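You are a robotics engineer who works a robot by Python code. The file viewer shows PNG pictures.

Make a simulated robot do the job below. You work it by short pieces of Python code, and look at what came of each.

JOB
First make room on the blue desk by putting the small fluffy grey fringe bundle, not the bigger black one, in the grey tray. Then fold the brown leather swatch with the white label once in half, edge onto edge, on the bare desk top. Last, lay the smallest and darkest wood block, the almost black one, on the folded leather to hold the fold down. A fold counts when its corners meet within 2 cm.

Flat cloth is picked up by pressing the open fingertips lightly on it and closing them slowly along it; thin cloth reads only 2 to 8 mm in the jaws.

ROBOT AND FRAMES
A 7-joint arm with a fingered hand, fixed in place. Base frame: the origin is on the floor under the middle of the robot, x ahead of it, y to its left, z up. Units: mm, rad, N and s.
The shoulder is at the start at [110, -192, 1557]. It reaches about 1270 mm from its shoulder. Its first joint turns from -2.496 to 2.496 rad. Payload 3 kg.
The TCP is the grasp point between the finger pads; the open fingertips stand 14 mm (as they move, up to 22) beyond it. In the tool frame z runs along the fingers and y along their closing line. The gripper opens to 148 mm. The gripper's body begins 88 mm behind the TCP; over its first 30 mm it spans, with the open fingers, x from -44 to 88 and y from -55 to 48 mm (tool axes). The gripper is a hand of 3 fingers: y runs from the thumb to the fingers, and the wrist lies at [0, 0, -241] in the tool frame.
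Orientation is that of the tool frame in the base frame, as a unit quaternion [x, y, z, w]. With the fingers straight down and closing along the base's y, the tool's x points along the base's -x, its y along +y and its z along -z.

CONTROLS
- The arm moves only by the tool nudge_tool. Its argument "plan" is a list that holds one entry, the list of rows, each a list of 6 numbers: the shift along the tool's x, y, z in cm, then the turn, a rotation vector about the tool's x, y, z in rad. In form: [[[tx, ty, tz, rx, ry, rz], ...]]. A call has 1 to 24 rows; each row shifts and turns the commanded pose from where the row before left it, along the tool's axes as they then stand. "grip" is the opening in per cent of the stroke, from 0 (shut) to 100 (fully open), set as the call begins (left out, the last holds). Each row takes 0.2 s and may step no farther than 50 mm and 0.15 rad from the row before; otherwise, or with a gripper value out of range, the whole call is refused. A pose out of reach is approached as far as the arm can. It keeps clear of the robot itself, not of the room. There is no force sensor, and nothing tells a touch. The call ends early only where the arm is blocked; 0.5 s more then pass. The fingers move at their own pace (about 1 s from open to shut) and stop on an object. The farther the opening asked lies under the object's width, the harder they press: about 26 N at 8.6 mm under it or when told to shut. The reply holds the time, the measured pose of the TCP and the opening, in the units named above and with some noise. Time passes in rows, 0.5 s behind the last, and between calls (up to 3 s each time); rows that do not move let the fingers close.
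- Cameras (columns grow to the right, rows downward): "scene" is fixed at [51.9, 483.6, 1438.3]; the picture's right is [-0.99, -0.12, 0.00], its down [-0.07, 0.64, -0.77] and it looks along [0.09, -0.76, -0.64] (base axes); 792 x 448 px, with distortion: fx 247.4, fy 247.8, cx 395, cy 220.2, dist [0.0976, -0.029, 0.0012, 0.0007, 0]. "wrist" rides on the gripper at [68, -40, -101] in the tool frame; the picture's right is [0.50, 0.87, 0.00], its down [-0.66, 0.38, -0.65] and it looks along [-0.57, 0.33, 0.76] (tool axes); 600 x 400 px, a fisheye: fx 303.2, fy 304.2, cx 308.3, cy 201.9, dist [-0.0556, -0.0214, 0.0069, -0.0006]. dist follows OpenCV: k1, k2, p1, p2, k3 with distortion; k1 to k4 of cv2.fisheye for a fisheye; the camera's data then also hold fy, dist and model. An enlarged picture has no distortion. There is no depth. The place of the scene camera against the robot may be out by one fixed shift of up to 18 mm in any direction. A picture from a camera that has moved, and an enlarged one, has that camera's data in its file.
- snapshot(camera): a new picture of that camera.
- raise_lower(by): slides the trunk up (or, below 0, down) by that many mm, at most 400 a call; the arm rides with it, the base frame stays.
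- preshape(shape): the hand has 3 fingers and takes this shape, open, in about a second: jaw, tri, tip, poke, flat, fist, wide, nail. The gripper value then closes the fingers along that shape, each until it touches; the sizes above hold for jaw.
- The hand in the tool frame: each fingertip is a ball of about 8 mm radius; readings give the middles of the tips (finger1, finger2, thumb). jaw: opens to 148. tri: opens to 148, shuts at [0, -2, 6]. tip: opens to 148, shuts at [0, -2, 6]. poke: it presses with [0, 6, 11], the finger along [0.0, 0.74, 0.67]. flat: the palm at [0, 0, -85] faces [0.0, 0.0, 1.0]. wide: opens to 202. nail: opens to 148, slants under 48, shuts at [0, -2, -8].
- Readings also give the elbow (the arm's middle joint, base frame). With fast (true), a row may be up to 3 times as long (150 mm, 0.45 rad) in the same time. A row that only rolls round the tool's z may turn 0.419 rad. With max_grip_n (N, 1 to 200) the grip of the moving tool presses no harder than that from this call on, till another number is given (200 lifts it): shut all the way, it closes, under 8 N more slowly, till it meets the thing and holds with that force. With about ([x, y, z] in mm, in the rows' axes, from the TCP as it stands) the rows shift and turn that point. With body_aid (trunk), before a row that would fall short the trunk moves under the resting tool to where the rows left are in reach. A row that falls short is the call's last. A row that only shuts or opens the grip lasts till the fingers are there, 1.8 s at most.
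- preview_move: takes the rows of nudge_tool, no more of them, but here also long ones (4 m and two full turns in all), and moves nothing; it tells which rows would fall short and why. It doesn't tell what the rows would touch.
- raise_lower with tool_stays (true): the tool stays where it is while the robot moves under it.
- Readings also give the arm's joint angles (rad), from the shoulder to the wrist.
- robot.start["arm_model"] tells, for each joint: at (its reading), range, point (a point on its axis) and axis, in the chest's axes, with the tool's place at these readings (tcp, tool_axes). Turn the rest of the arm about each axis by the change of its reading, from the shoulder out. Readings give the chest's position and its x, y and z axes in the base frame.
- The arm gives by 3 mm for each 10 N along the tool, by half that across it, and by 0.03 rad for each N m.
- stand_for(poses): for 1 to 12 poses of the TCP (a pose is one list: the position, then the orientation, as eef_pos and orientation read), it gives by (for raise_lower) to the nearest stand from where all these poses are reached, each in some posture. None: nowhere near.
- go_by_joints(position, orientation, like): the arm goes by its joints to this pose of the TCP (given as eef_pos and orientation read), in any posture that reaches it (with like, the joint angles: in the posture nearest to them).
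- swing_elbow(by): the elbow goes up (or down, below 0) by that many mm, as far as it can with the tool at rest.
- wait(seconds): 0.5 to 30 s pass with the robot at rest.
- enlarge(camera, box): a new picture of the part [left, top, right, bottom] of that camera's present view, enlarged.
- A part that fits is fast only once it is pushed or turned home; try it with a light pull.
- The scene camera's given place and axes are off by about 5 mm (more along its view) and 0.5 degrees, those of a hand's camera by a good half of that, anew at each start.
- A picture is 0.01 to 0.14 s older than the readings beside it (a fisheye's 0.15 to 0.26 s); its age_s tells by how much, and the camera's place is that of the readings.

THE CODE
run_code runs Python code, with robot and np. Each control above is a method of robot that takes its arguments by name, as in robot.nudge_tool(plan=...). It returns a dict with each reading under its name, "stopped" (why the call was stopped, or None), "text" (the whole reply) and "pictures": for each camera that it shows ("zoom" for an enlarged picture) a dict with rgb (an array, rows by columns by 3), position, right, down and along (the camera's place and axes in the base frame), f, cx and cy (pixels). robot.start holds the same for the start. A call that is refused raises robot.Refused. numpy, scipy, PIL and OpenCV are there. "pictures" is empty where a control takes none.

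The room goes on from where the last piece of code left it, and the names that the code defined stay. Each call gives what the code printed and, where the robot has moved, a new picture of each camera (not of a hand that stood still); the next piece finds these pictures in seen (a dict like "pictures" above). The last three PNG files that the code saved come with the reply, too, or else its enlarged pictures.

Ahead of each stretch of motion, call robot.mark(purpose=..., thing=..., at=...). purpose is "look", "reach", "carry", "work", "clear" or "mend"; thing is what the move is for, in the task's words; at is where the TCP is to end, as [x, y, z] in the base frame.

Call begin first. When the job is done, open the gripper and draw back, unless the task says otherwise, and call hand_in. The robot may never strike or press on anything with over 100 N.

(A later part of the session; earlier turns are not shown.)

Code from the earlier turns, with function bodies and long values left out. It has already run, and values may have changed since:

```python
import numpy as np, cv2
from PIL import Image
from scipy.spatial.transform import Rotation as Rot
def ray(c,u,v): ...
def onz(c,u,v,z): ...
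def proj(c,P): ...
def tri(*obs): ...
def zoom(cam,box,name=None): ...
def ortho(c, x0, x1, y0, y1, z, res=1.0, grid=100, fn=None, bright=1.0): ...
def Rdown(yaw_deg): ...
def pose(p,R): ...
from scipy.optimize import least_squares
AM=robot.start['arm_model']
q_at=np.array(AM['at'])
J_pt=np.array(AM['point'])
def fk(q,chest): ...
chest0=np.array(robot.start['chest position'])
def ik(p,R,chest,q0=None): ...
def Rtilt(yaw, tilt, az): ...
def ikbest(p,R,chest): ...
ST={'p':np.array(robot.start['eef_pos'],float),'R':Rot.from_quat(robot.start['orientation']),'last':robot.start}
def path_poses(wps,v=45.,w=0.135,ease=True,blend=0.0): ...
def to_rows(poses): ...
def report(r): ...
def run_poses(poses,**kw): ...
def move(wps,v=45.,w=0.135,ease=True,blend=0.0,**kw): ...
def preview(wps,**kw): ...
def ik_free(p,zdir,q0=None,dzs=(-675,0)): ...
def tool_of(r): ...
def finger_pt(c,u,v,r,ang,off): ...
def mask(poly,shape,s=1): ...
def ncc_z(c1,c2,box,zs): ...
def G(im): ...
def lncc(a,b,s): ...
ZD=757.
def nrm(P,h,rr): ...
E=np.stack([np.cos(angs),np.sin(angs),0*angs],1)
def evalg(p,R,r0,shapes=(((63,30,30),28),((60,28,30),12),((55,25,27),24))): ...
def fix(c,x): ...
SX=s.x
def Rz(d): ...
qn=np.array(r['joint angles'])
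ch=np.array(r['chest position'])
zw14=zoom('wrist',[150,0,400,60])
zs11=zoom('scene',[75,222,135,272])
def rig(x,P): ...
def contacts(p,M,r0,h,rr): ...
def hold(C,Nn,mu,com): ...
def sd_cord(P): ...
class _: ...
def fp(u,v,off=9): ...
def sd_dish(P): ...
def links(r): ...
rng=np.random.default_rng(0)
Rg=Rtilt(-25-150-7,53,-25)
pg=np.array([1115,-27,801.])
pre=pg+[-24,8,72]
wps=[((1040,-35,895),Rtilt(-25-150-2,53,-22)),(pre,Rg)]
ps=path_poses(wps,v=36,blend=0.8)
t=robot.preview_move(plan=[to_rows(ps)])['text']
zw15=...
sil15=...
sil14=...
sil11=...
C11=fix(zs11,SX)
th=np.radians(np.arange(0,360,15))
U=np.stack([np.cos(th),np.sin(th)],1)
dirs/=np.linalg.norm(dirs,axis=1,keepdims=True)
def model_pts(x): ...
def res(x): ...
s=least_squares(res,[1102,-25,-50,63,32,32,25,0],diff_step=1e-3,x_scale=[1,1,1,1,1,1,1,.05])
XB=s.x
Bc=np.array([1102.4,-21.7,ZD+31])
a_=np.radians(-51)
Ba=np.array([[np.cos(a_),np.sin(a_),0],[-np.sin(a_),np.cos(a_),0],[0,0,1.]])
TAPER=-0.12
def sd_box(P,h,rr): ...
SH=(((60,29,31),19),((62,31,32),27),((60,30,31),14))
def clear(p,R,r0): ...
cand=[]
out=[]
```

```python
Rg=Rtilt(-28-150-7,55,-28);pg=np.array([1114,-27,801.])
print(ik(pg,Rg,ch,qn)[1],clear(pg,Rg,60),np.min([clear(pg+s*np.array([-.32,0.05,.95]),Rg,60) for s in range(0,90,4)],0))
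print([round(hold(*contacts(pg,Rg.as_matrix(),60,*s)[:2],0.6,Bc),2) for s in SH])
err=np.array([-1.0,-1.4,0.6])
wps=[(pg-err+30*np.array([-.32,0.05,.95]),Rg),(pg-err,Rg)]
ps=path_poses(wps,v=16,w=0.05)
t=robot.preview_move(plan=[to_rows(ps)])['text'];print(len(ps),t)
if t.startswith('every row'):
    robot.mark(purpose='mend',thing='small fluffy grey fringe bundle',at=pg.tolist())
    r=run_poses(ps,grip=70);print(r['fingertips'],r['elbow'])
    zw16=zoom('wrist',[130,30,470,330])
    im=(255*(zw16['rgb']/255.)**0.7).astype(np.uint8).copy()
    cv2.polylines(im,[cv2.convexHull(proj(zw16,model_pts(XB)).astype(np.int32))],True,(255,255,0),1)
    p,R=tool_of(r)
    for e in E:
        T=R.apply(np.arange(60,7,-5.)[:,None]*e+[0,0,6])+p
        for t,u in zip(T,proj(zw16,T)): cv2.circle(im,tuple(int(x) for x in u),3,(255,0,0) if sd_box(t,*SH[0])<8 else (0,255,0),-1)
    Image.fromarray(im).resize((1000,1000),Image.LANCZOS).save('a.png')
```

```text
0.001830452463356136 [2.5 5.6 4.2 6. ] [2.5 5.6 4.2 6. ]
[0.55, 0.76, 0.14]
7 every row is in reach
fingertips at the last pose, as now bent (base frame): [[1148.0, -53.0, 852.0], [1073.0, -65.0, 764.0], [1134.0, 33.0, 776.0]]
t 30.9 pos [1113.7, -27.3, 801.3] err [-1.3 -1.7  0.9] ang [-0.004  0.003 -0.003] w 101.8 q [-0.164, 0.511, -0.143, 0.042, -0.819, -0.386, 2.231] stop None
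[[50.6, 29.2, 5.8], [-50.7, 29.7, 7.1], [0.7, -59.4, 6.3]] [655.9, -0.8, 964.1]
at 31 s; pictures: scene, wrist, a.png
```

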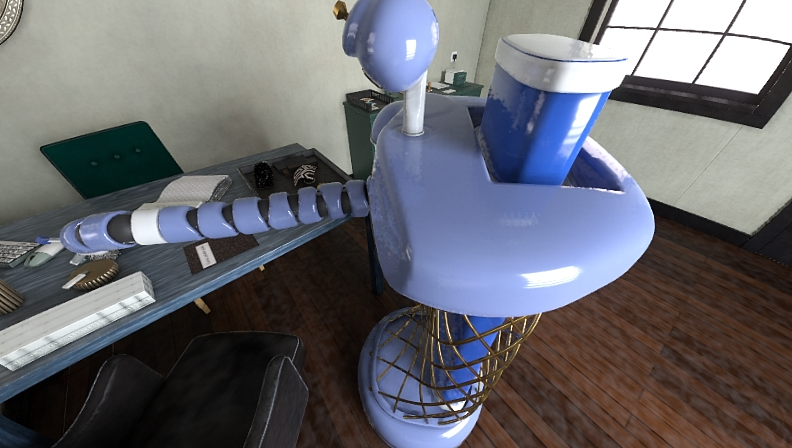

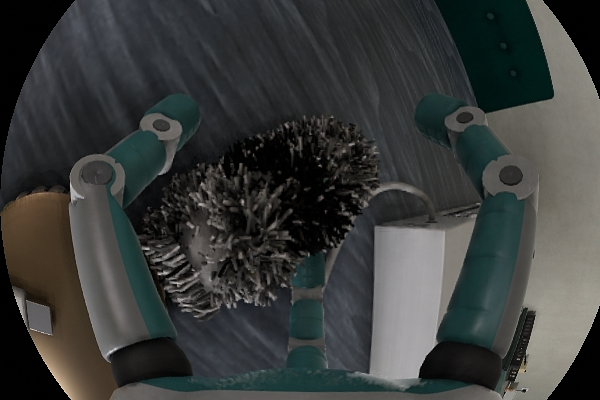

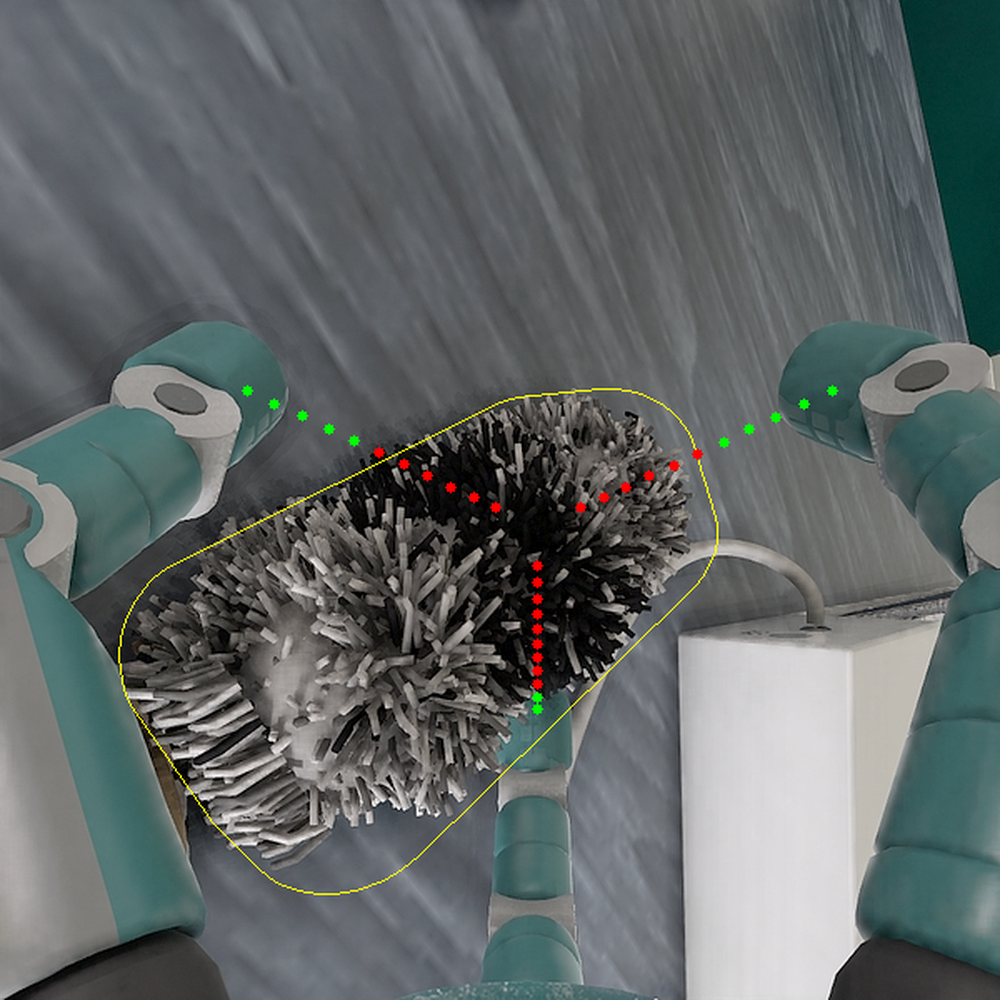

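```python
p0=ST['p'].copy()
r=run_poses([(p0+[0,0,-1.0],Rg)]*6,grip=0,max_grip_n=18)
print(r['fingertips'])
Wc=robot.snapshot(camera='wrist')['pictures']['wrist']
robot.mark(purpose='carry',thing='small fluffy grey fringe bundle',at=(p0+[-3,-4,25]).tolist())
r=move([(p0+[-3,-4,25],Rg)],v=8)
print(r['fingertips'])
Wd=robot.snapshot(camera='wrist')['pictures']['wrist']
Image.fromarray((255*(np.hstack([Wc['rgb'],Wd['rgb']])/255.)**0.7).astype(np.uint8)).save('a.png')
```

```text
t 32.6 pos [1112.7, -26.1, 800.4] err [-2.3 -0.5  1. ] ang [-0.001  0.004 -0.002] w 63.8 q [-0.168, 0.513, -0.14, 0.04, -0.819, -0.384, 2.234] stop None
[[33.4, 20.8, 5.8], [-33.4, 19.8, 5.7], [0.3, -40.8, 6.4]]
t 34.2 pos [1110.8, -30.6, 826.3] err [-1.2 -1.   0.9] ang [-0.001  0.004 -0.002] w 52.4 q [-0.127, 0.506, -0.168, 0.068, -0.803, -0.408, 2.166] stop None
[[10.7, 6.1, 6.0], [-35.0, 20.2, 5.8], [-0.1, -41.9, 6.1]]
at 34 s; pictures: scene, wrist, a.png
```

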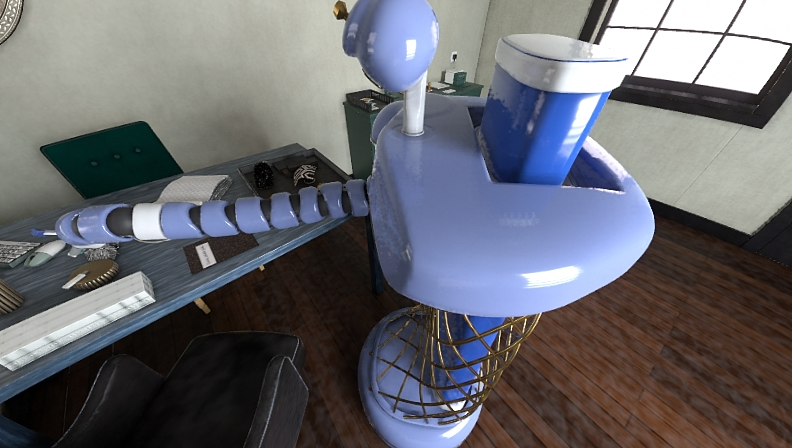

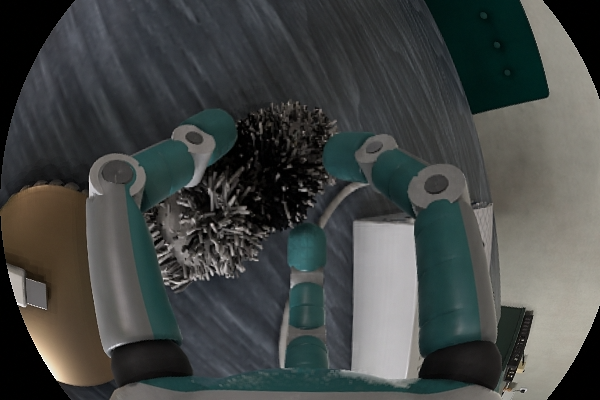

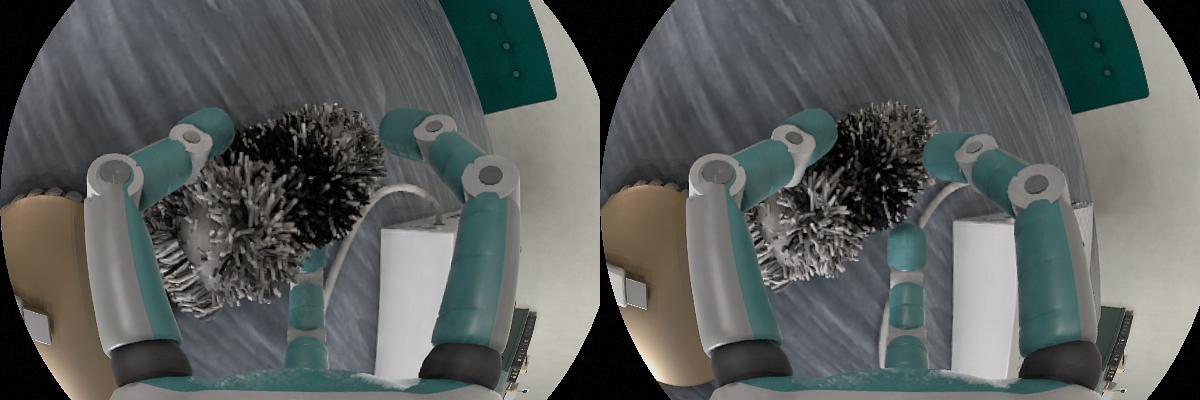

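```python
p1=ST['p']+[-2,-4,18]
robot.mark(purpose='carry',thing='small fluffy grey fringe bundle',at=p1.tolist())
r=move([(p1,Rg)],v=6)
print(r['fingertips'])
We=robot.snapshot(camera='wrist')['pictures']['wrist']
Image.fromarray((255*(np.hstack([Wd['rgb'],We['rgb']])/255.)**0.7).astype(np.uint8)).save('a.png')
zs13=zoom('scene',[60,205,150,285]);Image.fromarray(zs13['rgb']).save('b.png')
```

```text
t 36.6 pos [1109.3, -34.9, 843.3] err [-0.7 -1.3 -0.1] ang [-0.001  0.004 -0.002] w 0.0 q [-0.11, 0.504, -0.178, 0.082, -0.794, -0.421, 2.129] stop None
[[4.2, 2.5, 5.7], [-7.8, 5.0, 6.0], [0.0, -11.4, 6.9]]
at 37 s; pictures: scene, wrist, a.png, b.png
```

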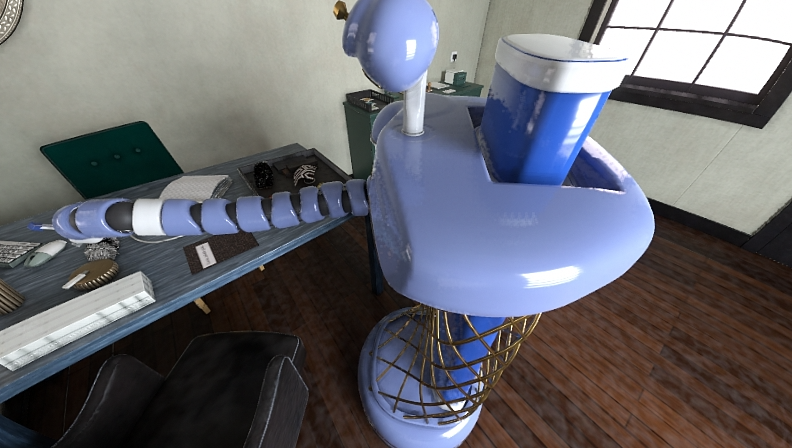

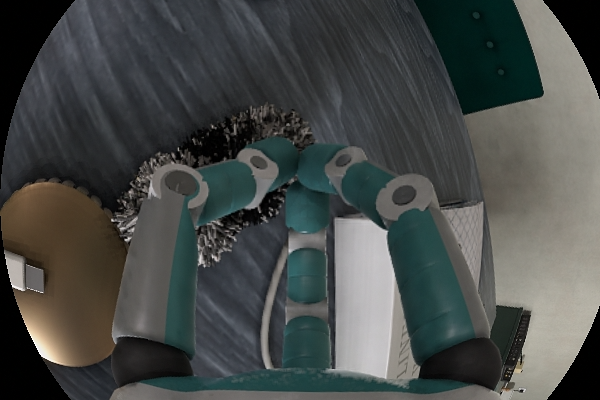

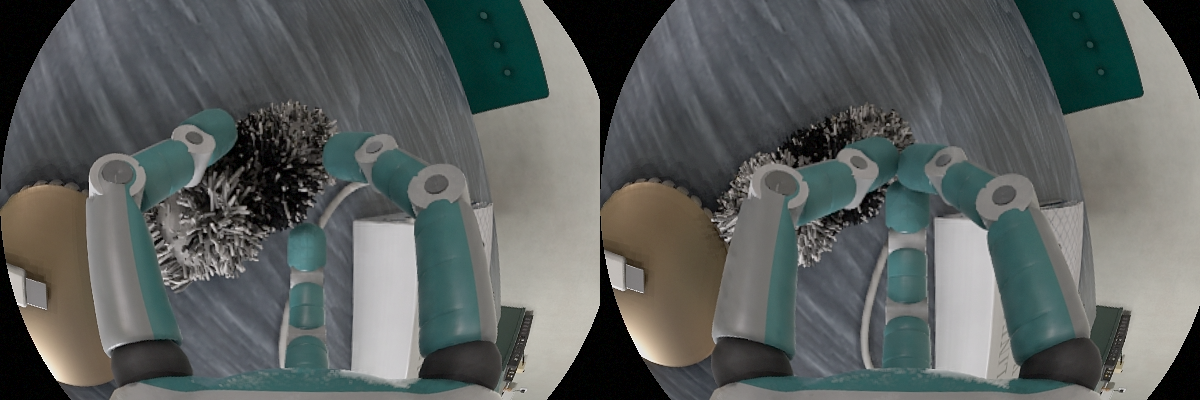

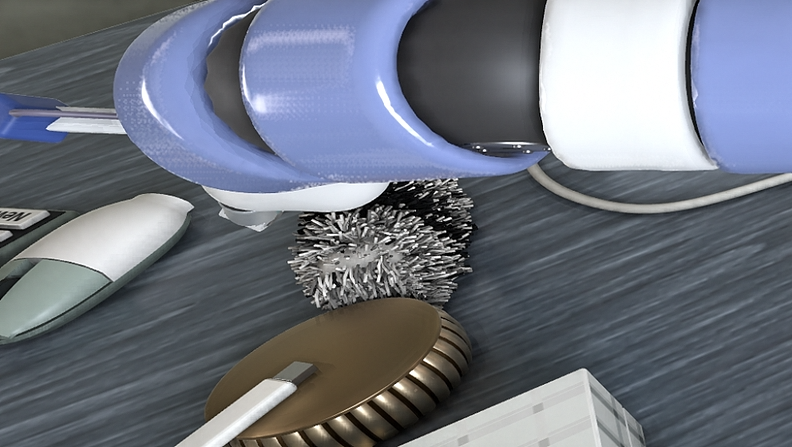

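```python
zw17=zoom('wrist',[90,70,350,300])
im=(255*(zw17['rgb']/255.)**0.7).astype(np.uint8).copy()
cv2.polylines(im,[cv2.convexHull(proj(zw17,model_pts(XB)).astype(np.int32))],True,(255,255,0),1)
Image.fromarray(im).resize((1000,1000),Image.LANCZOS).save('a.png')
zs14=zoom('scene',[75,222,135,272])
Image.fromarray(np.vstack([zs11['rgb'],zs14['rgb']])).save('b.png')
for pp,tips in [((1112.7,-26.1,800.4),[[33.4,20.8,5.8],[-33.4,19.8,5.7],[0.3,-40.8,6.4]]),((1110.8,-30.6,826.3),[[10.7,6.1,6.0],[-35.0,20.2,5.8],[-0.1,-41.9,6.1]])]:
    T=Rg.apply(tips)+pp;print(T.round(1),((T-Bc)@Ba.T).round(1))
```

```text
[[1133.7  -44.2  828.9]
 [1090.5  -49.7  778.3]
 [1127.1    8.9  783.9]] [[ 37.2  10.2  40.9]
 [ 14.3 -26.9  -9.7]
 [ -8.3  38.5  -4.1]]
[[1120.7  -37.5  832.9]
 [1087.5  -54.8  803. ]
 [1125.     5.5  809.3]] [[ 23.7   4.3  44.9]
 [ 16.3 -32.4  15. ]
 [ -6.9  34.7  21.3]]
at 37 s; pictures: a.png, b.png
```

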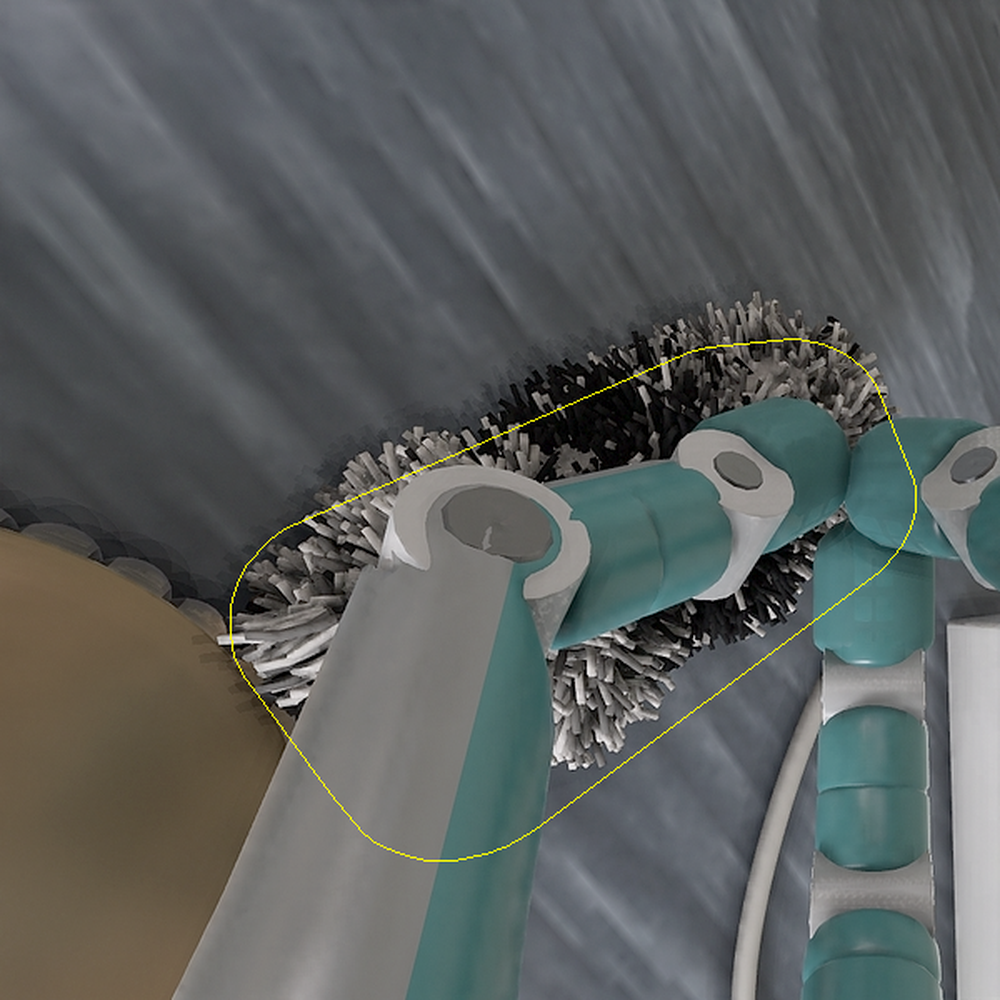

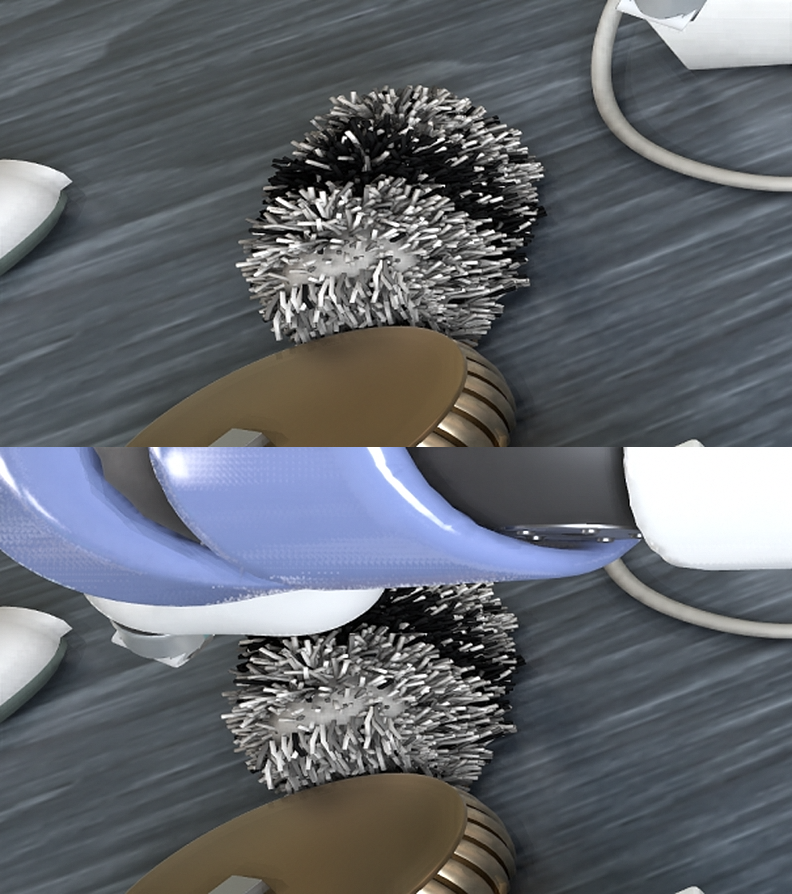

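```python
logs=[([0.222,0.25,-0.4,0.291,-0.578,-0.466,0.974],(954.4,-0.3,979.5),0),([0.218,0.456,-0.375,0.192,-0.52,-0.473,1.609],(1070.4,2.1,875.4),-400),([0.049,0.312,-0.492,0.426,-1.094,-0.55,1.129],(928.6,-69.5,909.6),-400),([-0.164,0.511,-0.143,0.042,-0.819,-0.386,2.231],(1113.7,-27.3,801.3),-400)]
for q,p,dz in logs: print((fk(np.array(q),chest0+[0,0,dz])[0]-p).round())
def prev_pose(p,R):
    t=robot.preview_move(plan=[to_rows([(np.array(p,float),R)])])['text'];return t
for x,az,tilt in [(1106,10,35),(1106,10,30),(1106,10,25),(1106,10,20),(1050,10,20),(1050,10,10),(1000,10,10),(1000,10,0),(970,10,0),(940,10,0)]:
    t=prev_pose((x,-22,785),Rtilt(-170,tilt,az));print(x,az,tilt,t.split('fingertips')[0][:330].replace('\n',' | '))
```

```text
[-57.  38. -65.]
[  -5.   13. -105.]
[ -63.   61. -130.]
[-11.  17. -66.]
1106 10 35 every row is in reach | 
1106 10 30 would fall short: row 1 (row 1: the arm can't take that pose from this posture; short by 12.0 mm and 0.122 rad; no clear posture reaches the last pose from here; it does with the tool turned by [0.192, -0.157, 0.087] rad about the base axes; with body_aid the robot looks for a place from which the rows are in reach) | 
1106 10 25 would fall short: row 1 (row 1: the arm can't take that pose from this posture; short by 25.0 mm and 0.297 rad; no clear posture reaches the last pose from here; it does with the tool turned by [0.192, -0.157, 0.07] rad about the base axes; with body_aid the robot looks for a place from which the rows are in reach) | 
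1106 10 20 would fall short: row 1 (row 1: the arm can't take that pose from this posture; short by 35.0 mm and 0.436 rad; no clear posture reaches the last pose from here; it does with the tool turned by [0.052, -0.262, 0.0] rad about the base axes; with body_aid the robot looks for a place from which the rows are in reach) | 
1050 10 20 would fall short: row 1 (row 1: the arm can't take that pose from this posture; short by 5.0 mm and 0.052 rad; no clear posture reaches the last pose from here; it does with the tool turned by [0.209, -0.157, 0.07] rad about the base axes; with body_aid the robot looks for a place from which the rows are in reach) | 
1050 10 10 would fall short: row 1 (row 1: the arm can't take that pose from this posture; short by 43.0 mm and 0.436 rad; no clear posture reaches the last pose from here; it does with the tool turned by [0.052, -0.262, 0.0] rad about the base axes; with body_aid the robot looks for a place from which the rows are in reach) | 
1000 10 10 would fall short: row 1 (row 1: the arm can't take that pose from this posture; short by 6.0 mm and 0.052 rad; no clear posture reaches the last pose from here; it does with the tool turned by [0.209, -0.157, 0.035] rad about the base axes; with body_aid the robot looks for a place from which the rows are in reach) | 
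1000 10 0 would fall short: row 1 (row 1: the arm can't take that pose from this posture; short by 64.0 mm and 0.506 rad; no clear posture reaches the last pose from here; it does with the tool turned by [0.052, -0.262, 0.0] rad about the base axes; with body_aid the robot looks for a place from which the rows are in reach) | 
970 10 0 would fall short: row 1 (row 1: the arm can't take that pose from this posture; short by 42.0 mm and 0.279 rad; no clear posture reaches the last pose from here; it does with the tool turned by [0.209, -0.157, 0.0] rad about the base axes; with body_aid the robot looks for a place from which the rows are in reach) | 
940 10 0 every row is in reach |
at 37 s; pictures: scene, wrist
```

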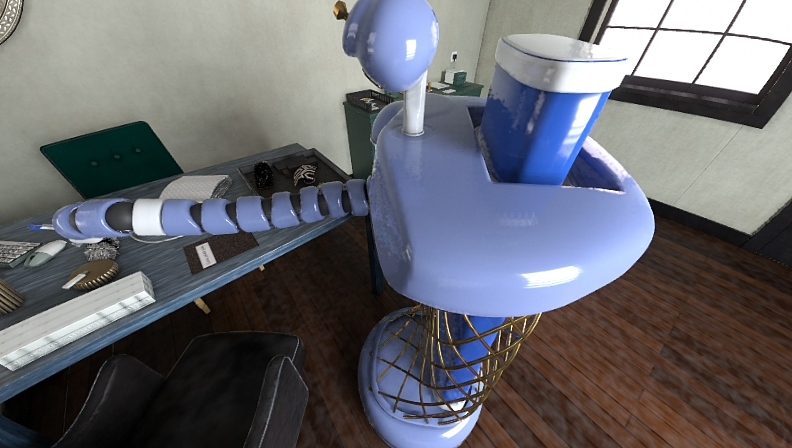

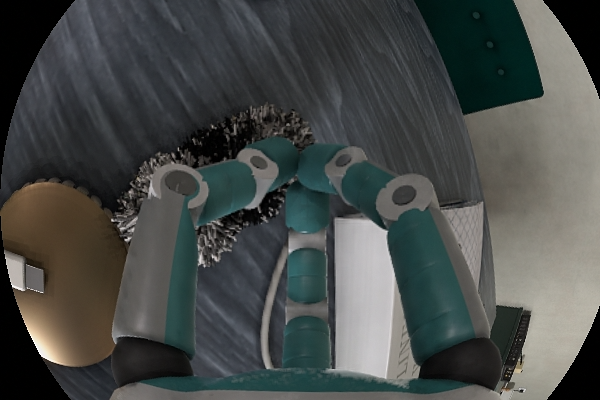

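```python
LOG=[(q_at,(688.1+2.5-0.9,300.8-1.3,-451.1+1471.7-1.4),(2.5,-1.6,1471.7),(542.4,133.1,1446.5)),
([0.258,0.48,-0.408,0.297,-0.333,-0.686,1.147],(954.5,-0.4,980.0),(0.8,-0.3,1071.0),(607.5,-85.1,1037.2)),
([0.049,0.312,-0.492,0.426,-1.094,-0.55,1.129],(928.6,-69.5,909.6),(2.1,-1.1,1073.2),(511.1,15.8,906.6)),
([-0.04,0.492,-0.237,0.129,-0.759,-0.463,2.005],(1089.8,-20.6,873.2),(2,-1,1072),(640.9,-10.3,976.8)),
([-0.164,0.511,-0.143,0.042,-0.819,-0.386,2.231],(1113.7,-27.3,801.3),(2,-1,1072),(655.9,-0.8,964.1)),
([0.222,0.25,-0.4,0.291,-0.578,-0.466,0.974],(954.4,-0.3,979.5),(2.5,-1.6,1471.7),None),
([0.218,0.456,-0.375,0.192,-0.52,-0.473,1.609],(1070.4,2.1,875.4),(2,-1,1072),None),
([0.0,0.511,-0.218,0.052,-0.593,-0.333,1.908],(1134.6,8.8,809.9),(2,-1,1072),None)]
def rm(ax,a):
    c,s=np.cos(a),np.sin(a)
    if ax==0: return np.array([[1,0,0],[0,c,-s],[0,s,c]])
    if ax==1: return np.array([[c,0,s],[0,1,0],[-s,0,c]])
    return np.array([[c,-s,0],[s,c,0],[0,0,1]])
def fk2(q,chest,L):
    p=np.array([106.9,-192,85.3])+chest;R=rm(2,-q[0]);pts=[p];k=0
    seq=[(1,-q[1])]*3+[(0,-q[2])]*2+[(1,-q[3])]*4+[(2,-q[4])]+[(1,-q[5])]*3+[(2,-q[6])]
    for (ax,a),l in zip(seq,L):
        p=p-l*R[:,2];pts.append(p);R=R@rm(ax,a)
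    p=p-L[14]*R[:,2];pts.append(p)
    return p,R,np.array(pts)
def expand(x): return np.array([x[0],x[1],x[1],x[2],x[3],x[4],x[5],x[5],x[5],x[6],x[7],x[8],x[8],60,181.])
def res(x):
    L=expand(x);o=[]
    for q,p,c,el in LOG: o+=list((fk2(q,np.array(c),L)[0]-p)*.5)
    P=fk2(q_at,np.zeros(3),L)[2]
    for i,sl in ((1,slice(1,4)),(2,slice(4,6)),(3,slice(6,10)),(4,slice(10,11)),(5,slice(11,14))): o+=list(P[sl].mean(0)-J_pt[i])
    return np.r_[o,(x-80)*.01]
s=least_squares(res,np.full(9,80.));LL=expand(s.x);print(LL,np.abs(s.fun).max(),s.fun.round(0))
for q,p,c,el in LOG[:5]:
    P=fk2(q,np.array(c),LL)[2];d=np.linalg.norm(P-el,axis=1);print(d.argmin(),d.min())
print(fk2(q_at,chest0,LL)[1])
```

```text
[ 48.375 127.671 127.671   1.357 122.117 124.036  60.898  60.898  60.898
  47.42  139.984  61.69   61.69   60.    181.   ] 57.32541081648802 [ 19.  14.  -0.   1.   5. -12. -11.  14. -15.   6.  10.  -9.   8.  11.
  -8.  -4.   8.  -5.   3.   7. -11.   9.   8.  -9. -32.  -4.  42. -11.
  -9. -51. -27. -57.  -4.   6.  -7.  -3.  17.   6.  51.  -0.   0.  -1.
   0.   0.  -0.  -0.   1.  -0.]
9 32.9487318859262
10 46.756319059957654
10 34.355027359937296
9 45.13385983096478
9 37.48121807851228
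[[-0.    -1.    -0.001]
 [ 1.    -0.    -0.   ]
 [ 0.    -0.001  1.   ]]
at 37 s; pictures: none, as the robot has not moved
```

```python
def res(x):
    L=expand(x);o=[]
    for q,p,c,el in LOG:
        pp,_,P=fk2(q,np.array(c),L);o+=list((pp-p)*.5)
        if el: o+=list((P[9]-el)*.5)
    P=fk2(q_at,np.zeros(3),L)[2]
    for i,j in ((1,3),(2,5),(3,9),(4,10),(5,13)): o+=list(P[j]-J_pt[i])
    return np.r_[o,(x-80)*.01]
s=least_squares(res,np.full(9,80.));LL=expand(s.x);print(LL,np.abs(s.fun).max())
print(fk2(q_at,chest0,LL)[1].round(2),Rot.from_matrix(np.array(AM['tool_axes']).T).as_matrix().round(2))
```

```text
[ 84.629  79.638  79.638  80.149  79.123  82.932  78.723  78.723  78.723
  79.055  66.357  81.091  81.091  60.    181.   ] 1.8481819253947833
[[-0. -1. -0.]
 [ 1. -0. -0.]
 [ 0. -0.  1.]] [[-1. -0.  0.]
 [-0.  1.  0.]
 [-0.  0. -1.]]
at 37 s; pictures: none, as the robot has not moved
```

```python
CT=fk2(q_at,chest0,LL)[1].T@np.array(AM['tool_axes']).T
def fk(q,chest):
    p,R,P=fk2(q,np.array(chest,float),LL);return p,Rot.from_matrix(R@CT),P
def sim_arm(poses,q0=None,chest=None,verbose=True):
    q=np.array(ST['last']['joint angles']) if q0 is None else q0;chest=np.array(ST['last']['chest position']) if chest is None else chest
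    for p,R in poses:
        q,e=ik(np.array(p,float),R,chest,q);P=fk(q,chest)[2];i=P[2:11,2].argmin()+2
        if verbose: print(np.round(p),'e',round(e,1),'q',q.round(2),'low',P[i].round(),'elbow',P[9].round())
    return q
Bc0=np.array([1106,-18,ZD+32]);A0=-49
def setB(c,a):
    global Bc,Ba
    Bc=np.array(c,float);a=np.radians(a);Ba=np.array([[np.cos(a),np.sin(a),0],[-np.sin(a),np.cos(a),0],[0,0,1.]])
setB(Bc0,A0)
Rd=Rtilt(-24-150-7,48,-24);pd=np.array([1114,-21,809.])
print(clear(pd,Rd,62),contacts(pd,Rd.as_matrix(),62,(60,27,32),12))
def dragpose(c,a): return np.array([c[0],c[1],Bc0[2]])+Rz(a-A0).apply(pd-Bc0),Rz(a-A0)*Rd
keys=[((1106,-18),-49),((1108,-27),-36),((1102,-31),-18),((1080,-31),-6),((1040,-30),-3),((1010,-29),-3),((975,-27),-3)]
gB=np.mgrid[-66:67:3,-36:37:3,-33:37:3].reshape(3,-1).T.astype(float)
for c,a in keys:
    setB((c[0],c[1],Bc0[2]),a);p,R=dragpose(c,a);G_=gB@Ba+Bc;G_=G_[np.abs(sd_box(G_,(60,28,32),15))<1]
    print(c,a,clear(p,R,41),'bundle-dish',sd_dish(G_).min().round(1),'bundle-cord',sd_cord(G_).min().round(1))
setB(Bc0,A0)
sim_arm([(pd,Rd)]+[dragpose(*k) for k in keys])
```

```text
[11.8 12.4  8.8 13. ] (array([[1135.902,  -35.02 ,  820.589],
       [1092.196,  -43.635,  783.384],
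       [1117.373,    8.925,  792.626]]), array([[-0.   , -0.   , -1.   ],
       [ 0.748,  0.651, -0.129],
       [-0.748, -0.651, -0.129]]), array([32., 46., 39.]))
(1106, -18) -49 [21.1 16.6 -8.1 31.3] bundle-dish -0.2 bundle-cord 19.0
(1108, -27) -36 [21.1 15.3 -8.1 24.9] bundle-dish 6.9 bundle-cord 22.1
(1102, -31) -18 [21.1 13.2 -8.1 21.4] bundle-dish 13.6 bundle-cord 21.7
(1080, -31) -6 [21.1  9.3 -8.1 18.2] bundle-dish 19.6 bundle-cord 12.0
(1040, -30) -3 [21.1  7.6 -8.1 13.8] bundle-dish 23.0 bundle-cord 8.5
(1010, -29) -3 [21.1 18.7 -8.1 13. ] bundle-dish 23.6 bundle-cord 8.0
(975, -27) -3 [21.1 41.1 -8.1 14.9] bundle-dish 24.8 bundle-cord 8.2
[1114.  -21.  809.] e 0.0 q [-0.16  0.55 -0.12  0.   -0.63 -0.37  2.12] low [ 221. -175.  968.] elbow [ 667.  -14. 1009.]
[1114.  -21.  809.] e 0.0 q [-0.16  0.55 -0.12  0.   -0.63 -0.37  2.12] low [ 221. -175.  968.] elbow [ 667.  -14. 1009.]
[1116.  -28.  809.] e 0.0 q [ 0.11  0.49 -0.26  0.1  -0.52 -0.39  1.79] low [ 445. -166.  936.] elbow [659. -71. 962.]
[1110.  -29.  809.] e 0.0 q [ 0.35  0.48 -0.37  0.11 -0.29 -0.36  1.41] low [ 434. -222.  926.] elbow [ 652. -137.  954.]
[1088.  -28.  809.] e 0.0 q [ 0.49  0.46 -0.43  0.13 -0.13 -0.37  1.13] low [ 420. -250.  912.] elbow [ 640. -174.  942.]
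[1048.  -26.  809.] e 0.0 q [ 0.56  0.39 -0.5   0.2  -0.24 -0.43  1.01] low [ 465. -211.  868.] elbow [ 609. -164.  909.]
[1018.  -25.  809.] e 0.0 q [ 0.56  0.35 -0.55  0.25 -0.38 -0.47  0.93] low [ 441. -184.  840.] elbow [ 582. -139.  890.]
[983. -23. 809.] e 0.0 q [ 0.51  0.3  -0.59  0.31 -0.54 -0.5   0.81] low [ 347. -186.  817.] elbow [ 552. -103.  876.]
at 37 s; pictures: none, as the robot has not moved
```

```python
err=np.array([-1.2,-1.4,0.6])
top=np.array([1107,-22,853.])
ps=path_poses([(top,Rd)],v=5,w=0.045,ease=False)
sv=dict(ST);ST['p'],ST['R']=ps[-1];ps2=path_poses([(pd-err,Rd)],v=14);ST.update(sv)
ps=ps+ps2
t=robot.preview_move(plan=[to_rows(ps)])['text'];print(len(ps),t)
print(np.min([clear(p,R,62) for p,R in ps2],0))
if t.startswith('every row'):
    robot.mark(purpose='mend',thing='small fluffy grey fringe bundle',at=pd.tolist())
    r=run_poses(ps,grip=73);print(r['fingertips'])
    Wa=robot.snapshot(camera='wrist')['pictures']['wrist']
    if abs(np.linalg.norm(np.array(r['eef_pos'])-pd))<4:
        r=run_poses([(ST['p'],Rd)]*5,grip=0,max_grip_n=10);print(r['fingertips'])
    Wb=robot.snapshot(camera='wrist')['pictures']['wrist']
    Image.fromarray((255*(np.hstack([Wa['rgb'],Wb['rgb']])/255.)**0.7).astype(np.uint8)).save('a.png')
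```

```text
9 every row is in reach
fingertips at the last pose, as now bent (base frame): [[1122.0, -24.0, 809.0], [1113.0, -28.0, 800.0], [1121.0, -12.0, 801.0]]
[11.2 12.2  7.  14.1]
t 39.1 pos [1116.3, -20.0, 808.0] err [ 1.1 -0.4 -0.4] ang [ 0.001  0.005 -0.001] w 105.9 q [-0.222, 0.555, -0.08, 0.002, -0.625, -0.368, 2.098] stop None
[[53.5, 30.8, 6.6], [-53.5, 31.0, 6.5], [-0.8, -61.4, 6.2]]
t 43.1 pos [1114.6, -18.9, 809.5] err [-0.6  0.7  1.1] ang [-0.005  0.001 -0.004] w 60.6 q [-0.227, 0.555, -0.079, 0.002, -0.632, -0.368, 2.101] stop None
[[21.2, 10.8, 4.5], [-19.2, 13.1, 4.7], [-0.8, -52.0, 5.3]]
at 43 s; pictures: scene, wrist, a.png
```

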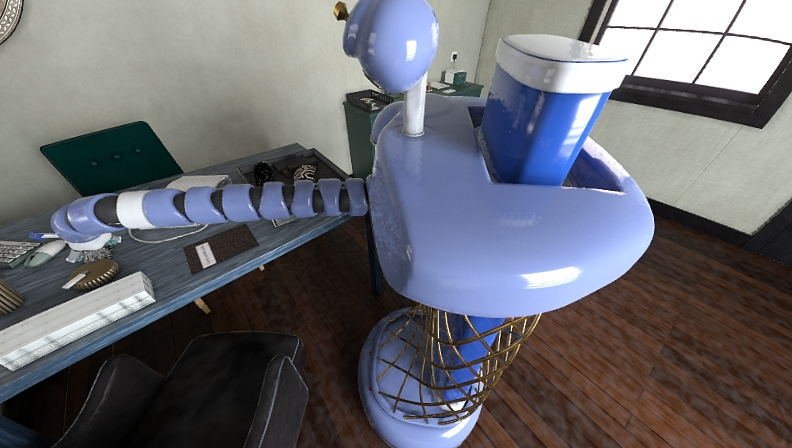

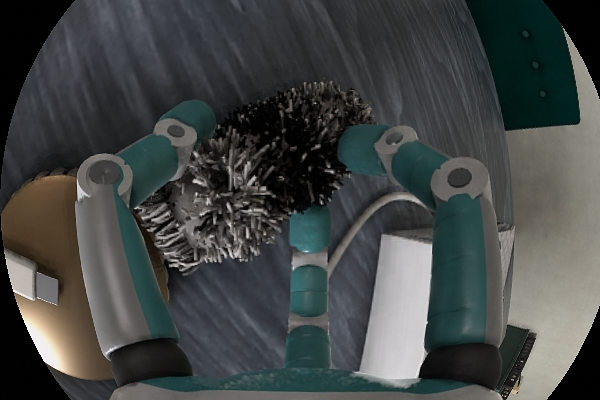

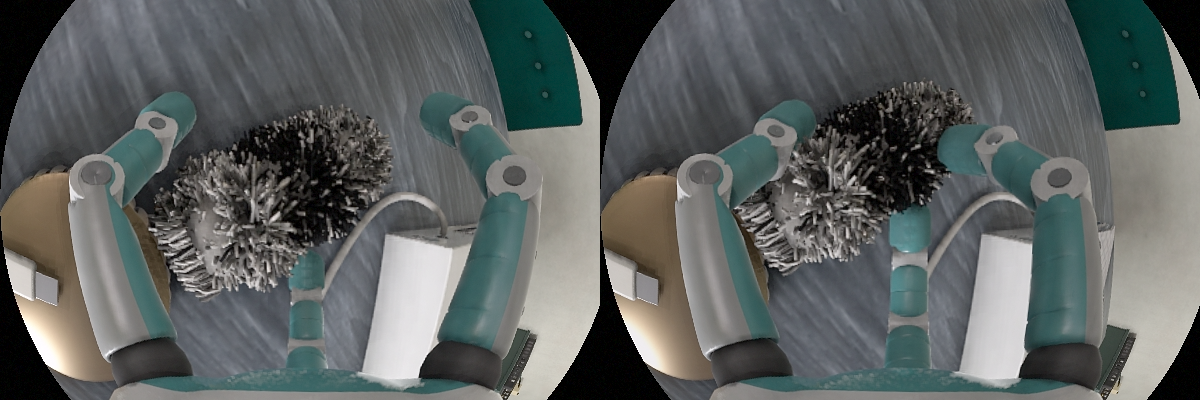

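```python
p,R=tool_of(r);T=R.apply(r['fingertips'])+p;print(T.round(1),((T-Bc)@Ba.T).round(1))
zw18=zoom('wrist',[110,50,400,300])
sil=np.array([(128,560),(160,470),(400,215),(520,170),(620,120),(700,110),(800,105),(860,150),(870,215),(780,400),(640,490),(530,560),(480,640),(400,690),(270,720),(190,680)])
im=(255*(zw18['rgb']/255.)**0.7).astype(np.uint8).copy()
x=XB.copy();x[0],x[1],x[2]=1117,-8,-49
cv2.polylines(im,[cv2.convexHull(proj(zw18,model_pts(x)).astype(np.int32))],True,(255,255,0),1)
Image.fromarray(im).resize((1000,1000),Image.LANCZOS).save('a.png')
zs15=zoom('scene',[60,215,140,285]);Image.fromarray(zs15['rgb']).save('b.png')
```

```text
[[1131.5  -28.2  824.1]
 [1102.1  -34.8  797.1]
 [1124.9   28.5  790.1]] [[ 24.4  12.5  35.1]
 [ 10.1 -14.    8.1]
 [-22.8  44.8   1.1]]
at 43 s; pictures: a.png, b.png
```

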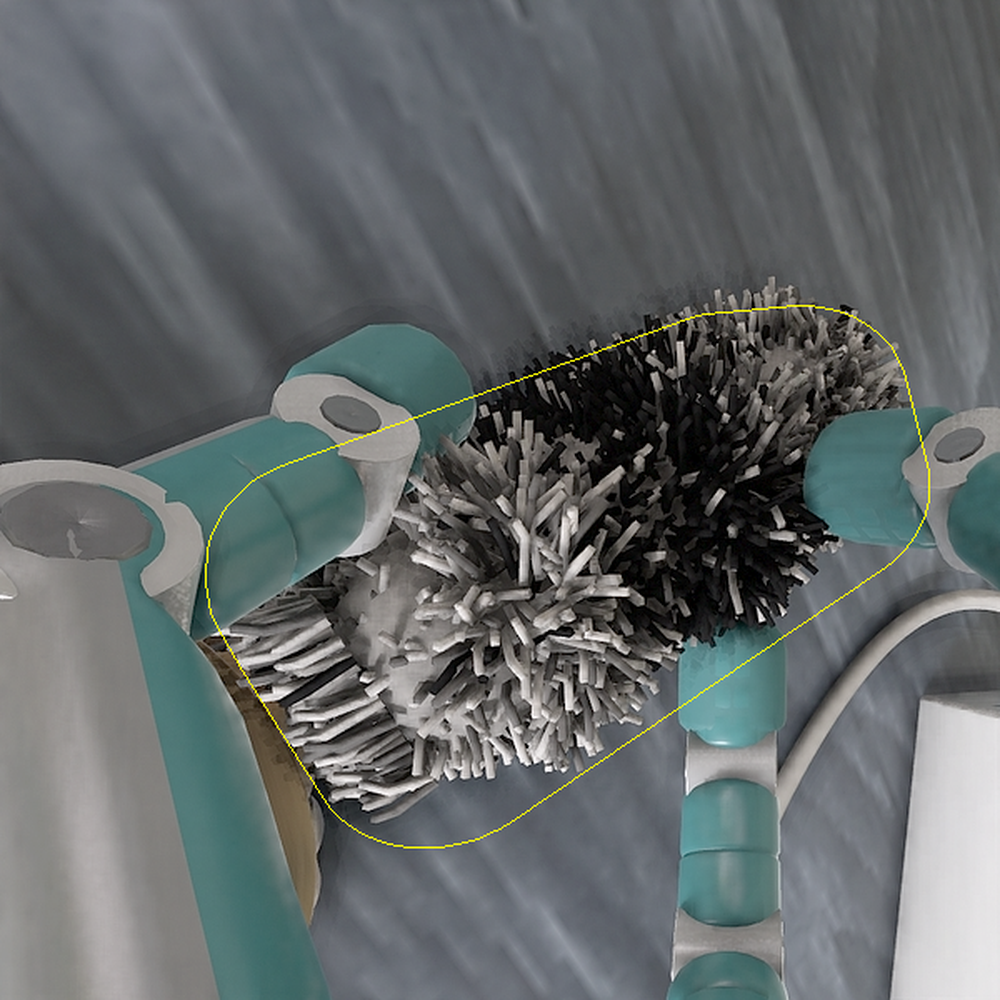

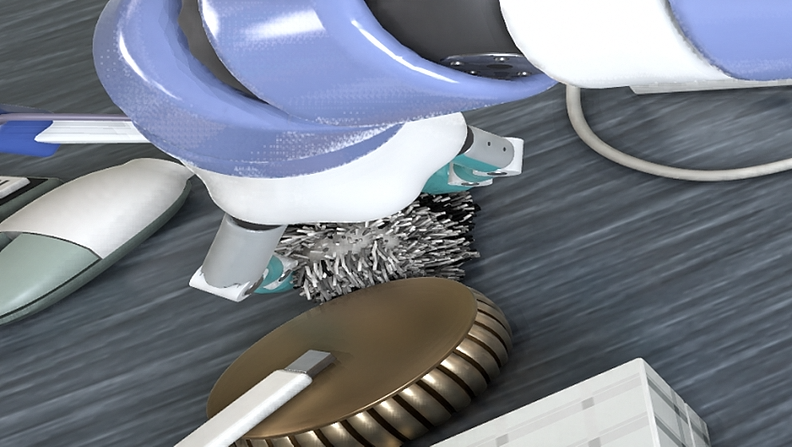

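```python
print(ST['p'],ST['R'].as_quat(),ST['last']['eef_pos'],ST['last']['fingertips'])
Bc0=np.array([1116,-7,ZD+32]);A0=-47;pd=ST['p'].copy();Rd=ST['R']
def links3(rs): return np.stack([links(r_)[i] for i,r_ in enumerate(rs)])
def clear3(p,R,rs):
    L=links3(rs)@R.as_matrix().T+p
    return np.round([L[...,2].min()-ZD-8.5,sd_dish(L).min()-11,sd_cord(L).min()-9],1)
keys=[((1116,-7),-47),((1114,-24),-36),((1104,-32),-20),((1080,-33),-8),((1040,-32),-5),((1010,-30),-5),((980,-26),-5)]
for c,a in keys:
    setB((c[0],c[1],Bc0[2]),a);p,R=dragpose(c,a);G_=gB@Ba+Bc;G_=G_[np.abs(sd_box(G_,(60,28,32),15))<1]
    print(c,a,clear3(p,R,(24,24,52)),'bundle-dish',sd_dish(G_).min().round(1),'bundle-cord',sd_cord(G_).min().round(1))
setB(Bc0,A0)
sim_arm([dragpose(*k) for k in keys])
wps=[dragpose(*k) for k in keys[1:]]
ps=path_poses(wps,v=14,w=0.08,blend=0.7);print(len(ps))
print(robot.preview_move(plan=[to_rows(ps[:24])])['text'])
```

```text
[1115.2  -19.6  808.4] [ 0.914 -0.008  0.373  0.162] [1114.6, -18.9, 809.5] [[21.2, 10.8, 4.5], [-19.2, 13.1, 4.7], [-0.8, -52.0, 5.3]]
(1116, -7) -47 [23.8 13.8 45.5] bundle-dish -2.0 bundle-cord 34.7
(1114, -24) -36 [23.8 14.1 32.2] bundle-dish 7.4 bundle-cord 27.8
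(1104, -32) -20 [23.8 14.3 26.5] bundle-dish 14.1 bundle-cord 21.8
(1080, -33) -8 [23.8 13.  23.3] bundle-dish 19.9 bundle-cord 10.9
(1040, -32) -5 [23.8 13.5 20. ] bundle-dish 24.9 bundle-cord 7.2
(1010, -30) -5 [23.8 24.2 19.6] bundle-dish 25.5 bundle-cord 6.7
(980, -26) -5 [23.8 41.4 21.6] bundle-dish 24.4 bundle-cord 7.9
[1115.  -20.  808.] e 0.0 q [-0.22  0.55 -0.08  0.01 -0.63 -0.37  2.1 ] low [ 219. -168.  968.] elbow [ 667.   -8. 1008.]
[1116.  -37.  808.] e 0.0 q [-0.01  0.47 -0.19  0.13 -0.51 -0.41  1.75] low [ 515. -115.  917.] elbow [659. -59. 945.]
[1109.  -44.  808.] e 0.0 q [ 0.2   0.44 -0.28  0.17 -0.32 -0.41  1.38] low [ 505. -163.  890.] elbow [ 650. -116.  923.]
[1087.  -43.  808.] e 0.0 q [ 0.33  0.41 -0.34  0.2  -0.18 -0.43  1.11] low [ 492. -190.  871.] elbow [ 638. -149.  909.]
[1048.  -42.  808.] e 0.0 q [ 0.32  0.36 -0.36  0.28 -0.23 -0.48  0.98] low [ 467. -171.  831.] elbow [ 612. -135.  878.]
[1018.  -40.  808.] e 0.0 q [ 0.27  0.33 -0.37  0.33 -0.29 -0.52  0.93] low [ 449. -148.  807.] elbow [ 591. -114.  860.]
[988. -36. 808.] e 0.0 q [ 0.21  0.3  -0.37  0.38 -0.35 -0.55  0.87] low [ 430. -125.  788.] elbow [570. -92. 847.]
17
every row is in reach
fingertips at the last pose, as now bent (base frame): [[1006.0, -32.0, 823.0], [989.0, -56.0, 796.0], [964.0, 6.0, 789.0]]
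at 43 s; pictures: scene, wrist
```

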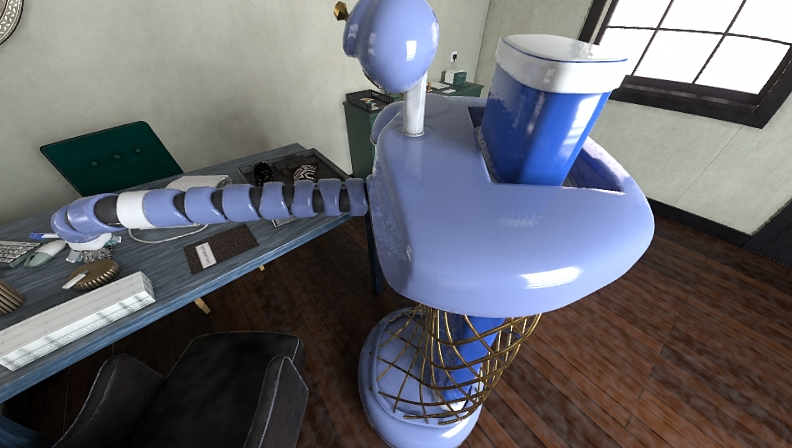

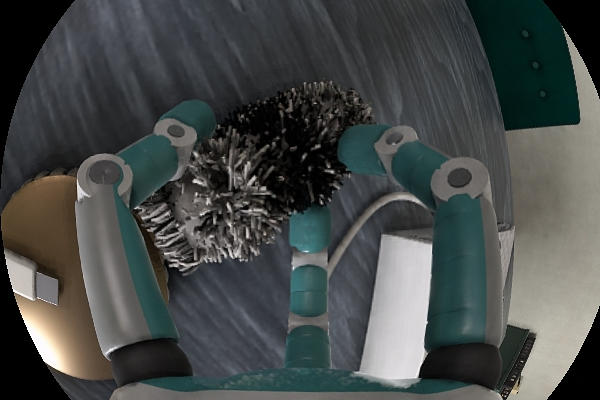

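```python
wps=[dragpose(*k) for k in keys[1:4]]
robot.mark(purpose='mend',thing='small fluffy grey fringe bundle',at=wps[-1][0].tolist())
r=move(wps,v=12,w=0.08,blend=0.7);print(r['fingertips'],r['elbow'])
zw19=zoom('wrist',[110,50,400,300])
im=(255*(zw19['rgb']/255.)**0.7).astype(np.uint8).copy()
x=XB.copy();x[0],x[1],x[2]=1080,-33,-8
cv2.polylines(im,[cv2.convexHull(proj(zw19,model_pts(x)).astype(np.int32))],True,(255,255,0),1)
Image.fromarray(im).resize((1000,1000),Image.LANCZOS).save('a.png')
zs16=zoom('scene',[60,205,170,295]);Image.fromarray(zs16['rgb']).save('b.png')
qn=np.array(r['joint angles'])
for dz in (-400,-300,-250,-200,-150):
    c=chest0+[0,0,dz];print(dz)
    q=qn
    for d2 in np.linspace(-400,dz,5): q,e=ik(ST['p'],ST['R'],chest0+[0,0,d2],q)
    q=sim_arm([dragpose(*k) for k in keys[3:]],q,c,verbose=False);P=fk(q,c)[2];print('  now e',round(e,1),'end low',P[P[2:11,2].argmin()+2].round(),P[9].round())
    print('  grasp',[round(ik(np.array([980,-28,783.]),Rtilt(-170,t,10),c,q)[1]) for t in (0,5,10,15,20)])
```

```text
t 45.6 pos [1088.1, -44.6, 811.9] err [ 0.8 -1.3  3.5] ang [-0.001 -0.008 -0.004] w 54.9 q [0.468, 0.44, -0.424, 0.157, -0.227, -0.393, 1.182] stop None
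[[16.0, 8.3, 3.8], [-10.8, 11.3, 1.6], [0.2, -48.5, 6.4]] [636.6, -162.5, 930.8]
-400
  now e 0.0 end low [ 416. -136.  812.] [555. -95. 870.]
  grasp [27, 8, 0, 0, 0]
-300
  now e 0.0 end low [ 391. -128.  872.] [538. -91. 906.]
  grasp [25, 7, 0, 0, 0]
-250
  now e 0.0 end low [ 381. -130.  906.] [531. -94. 926.]
  grasp [28, 10, 0, 0, 0]
-200
  now e 0.0 end low [ 449. -110.  937.] [ 526. -100.  948.]
  grasp [33, 15, 0, 0, 0]
-150
  now e 0.0 end low [ 445. -119.  965.] [ 523. -107.  969.]
  grasp [40, 23, 5, 0, 0]
at 46 s; pictures: scene, wrist, a.png, b.png
```

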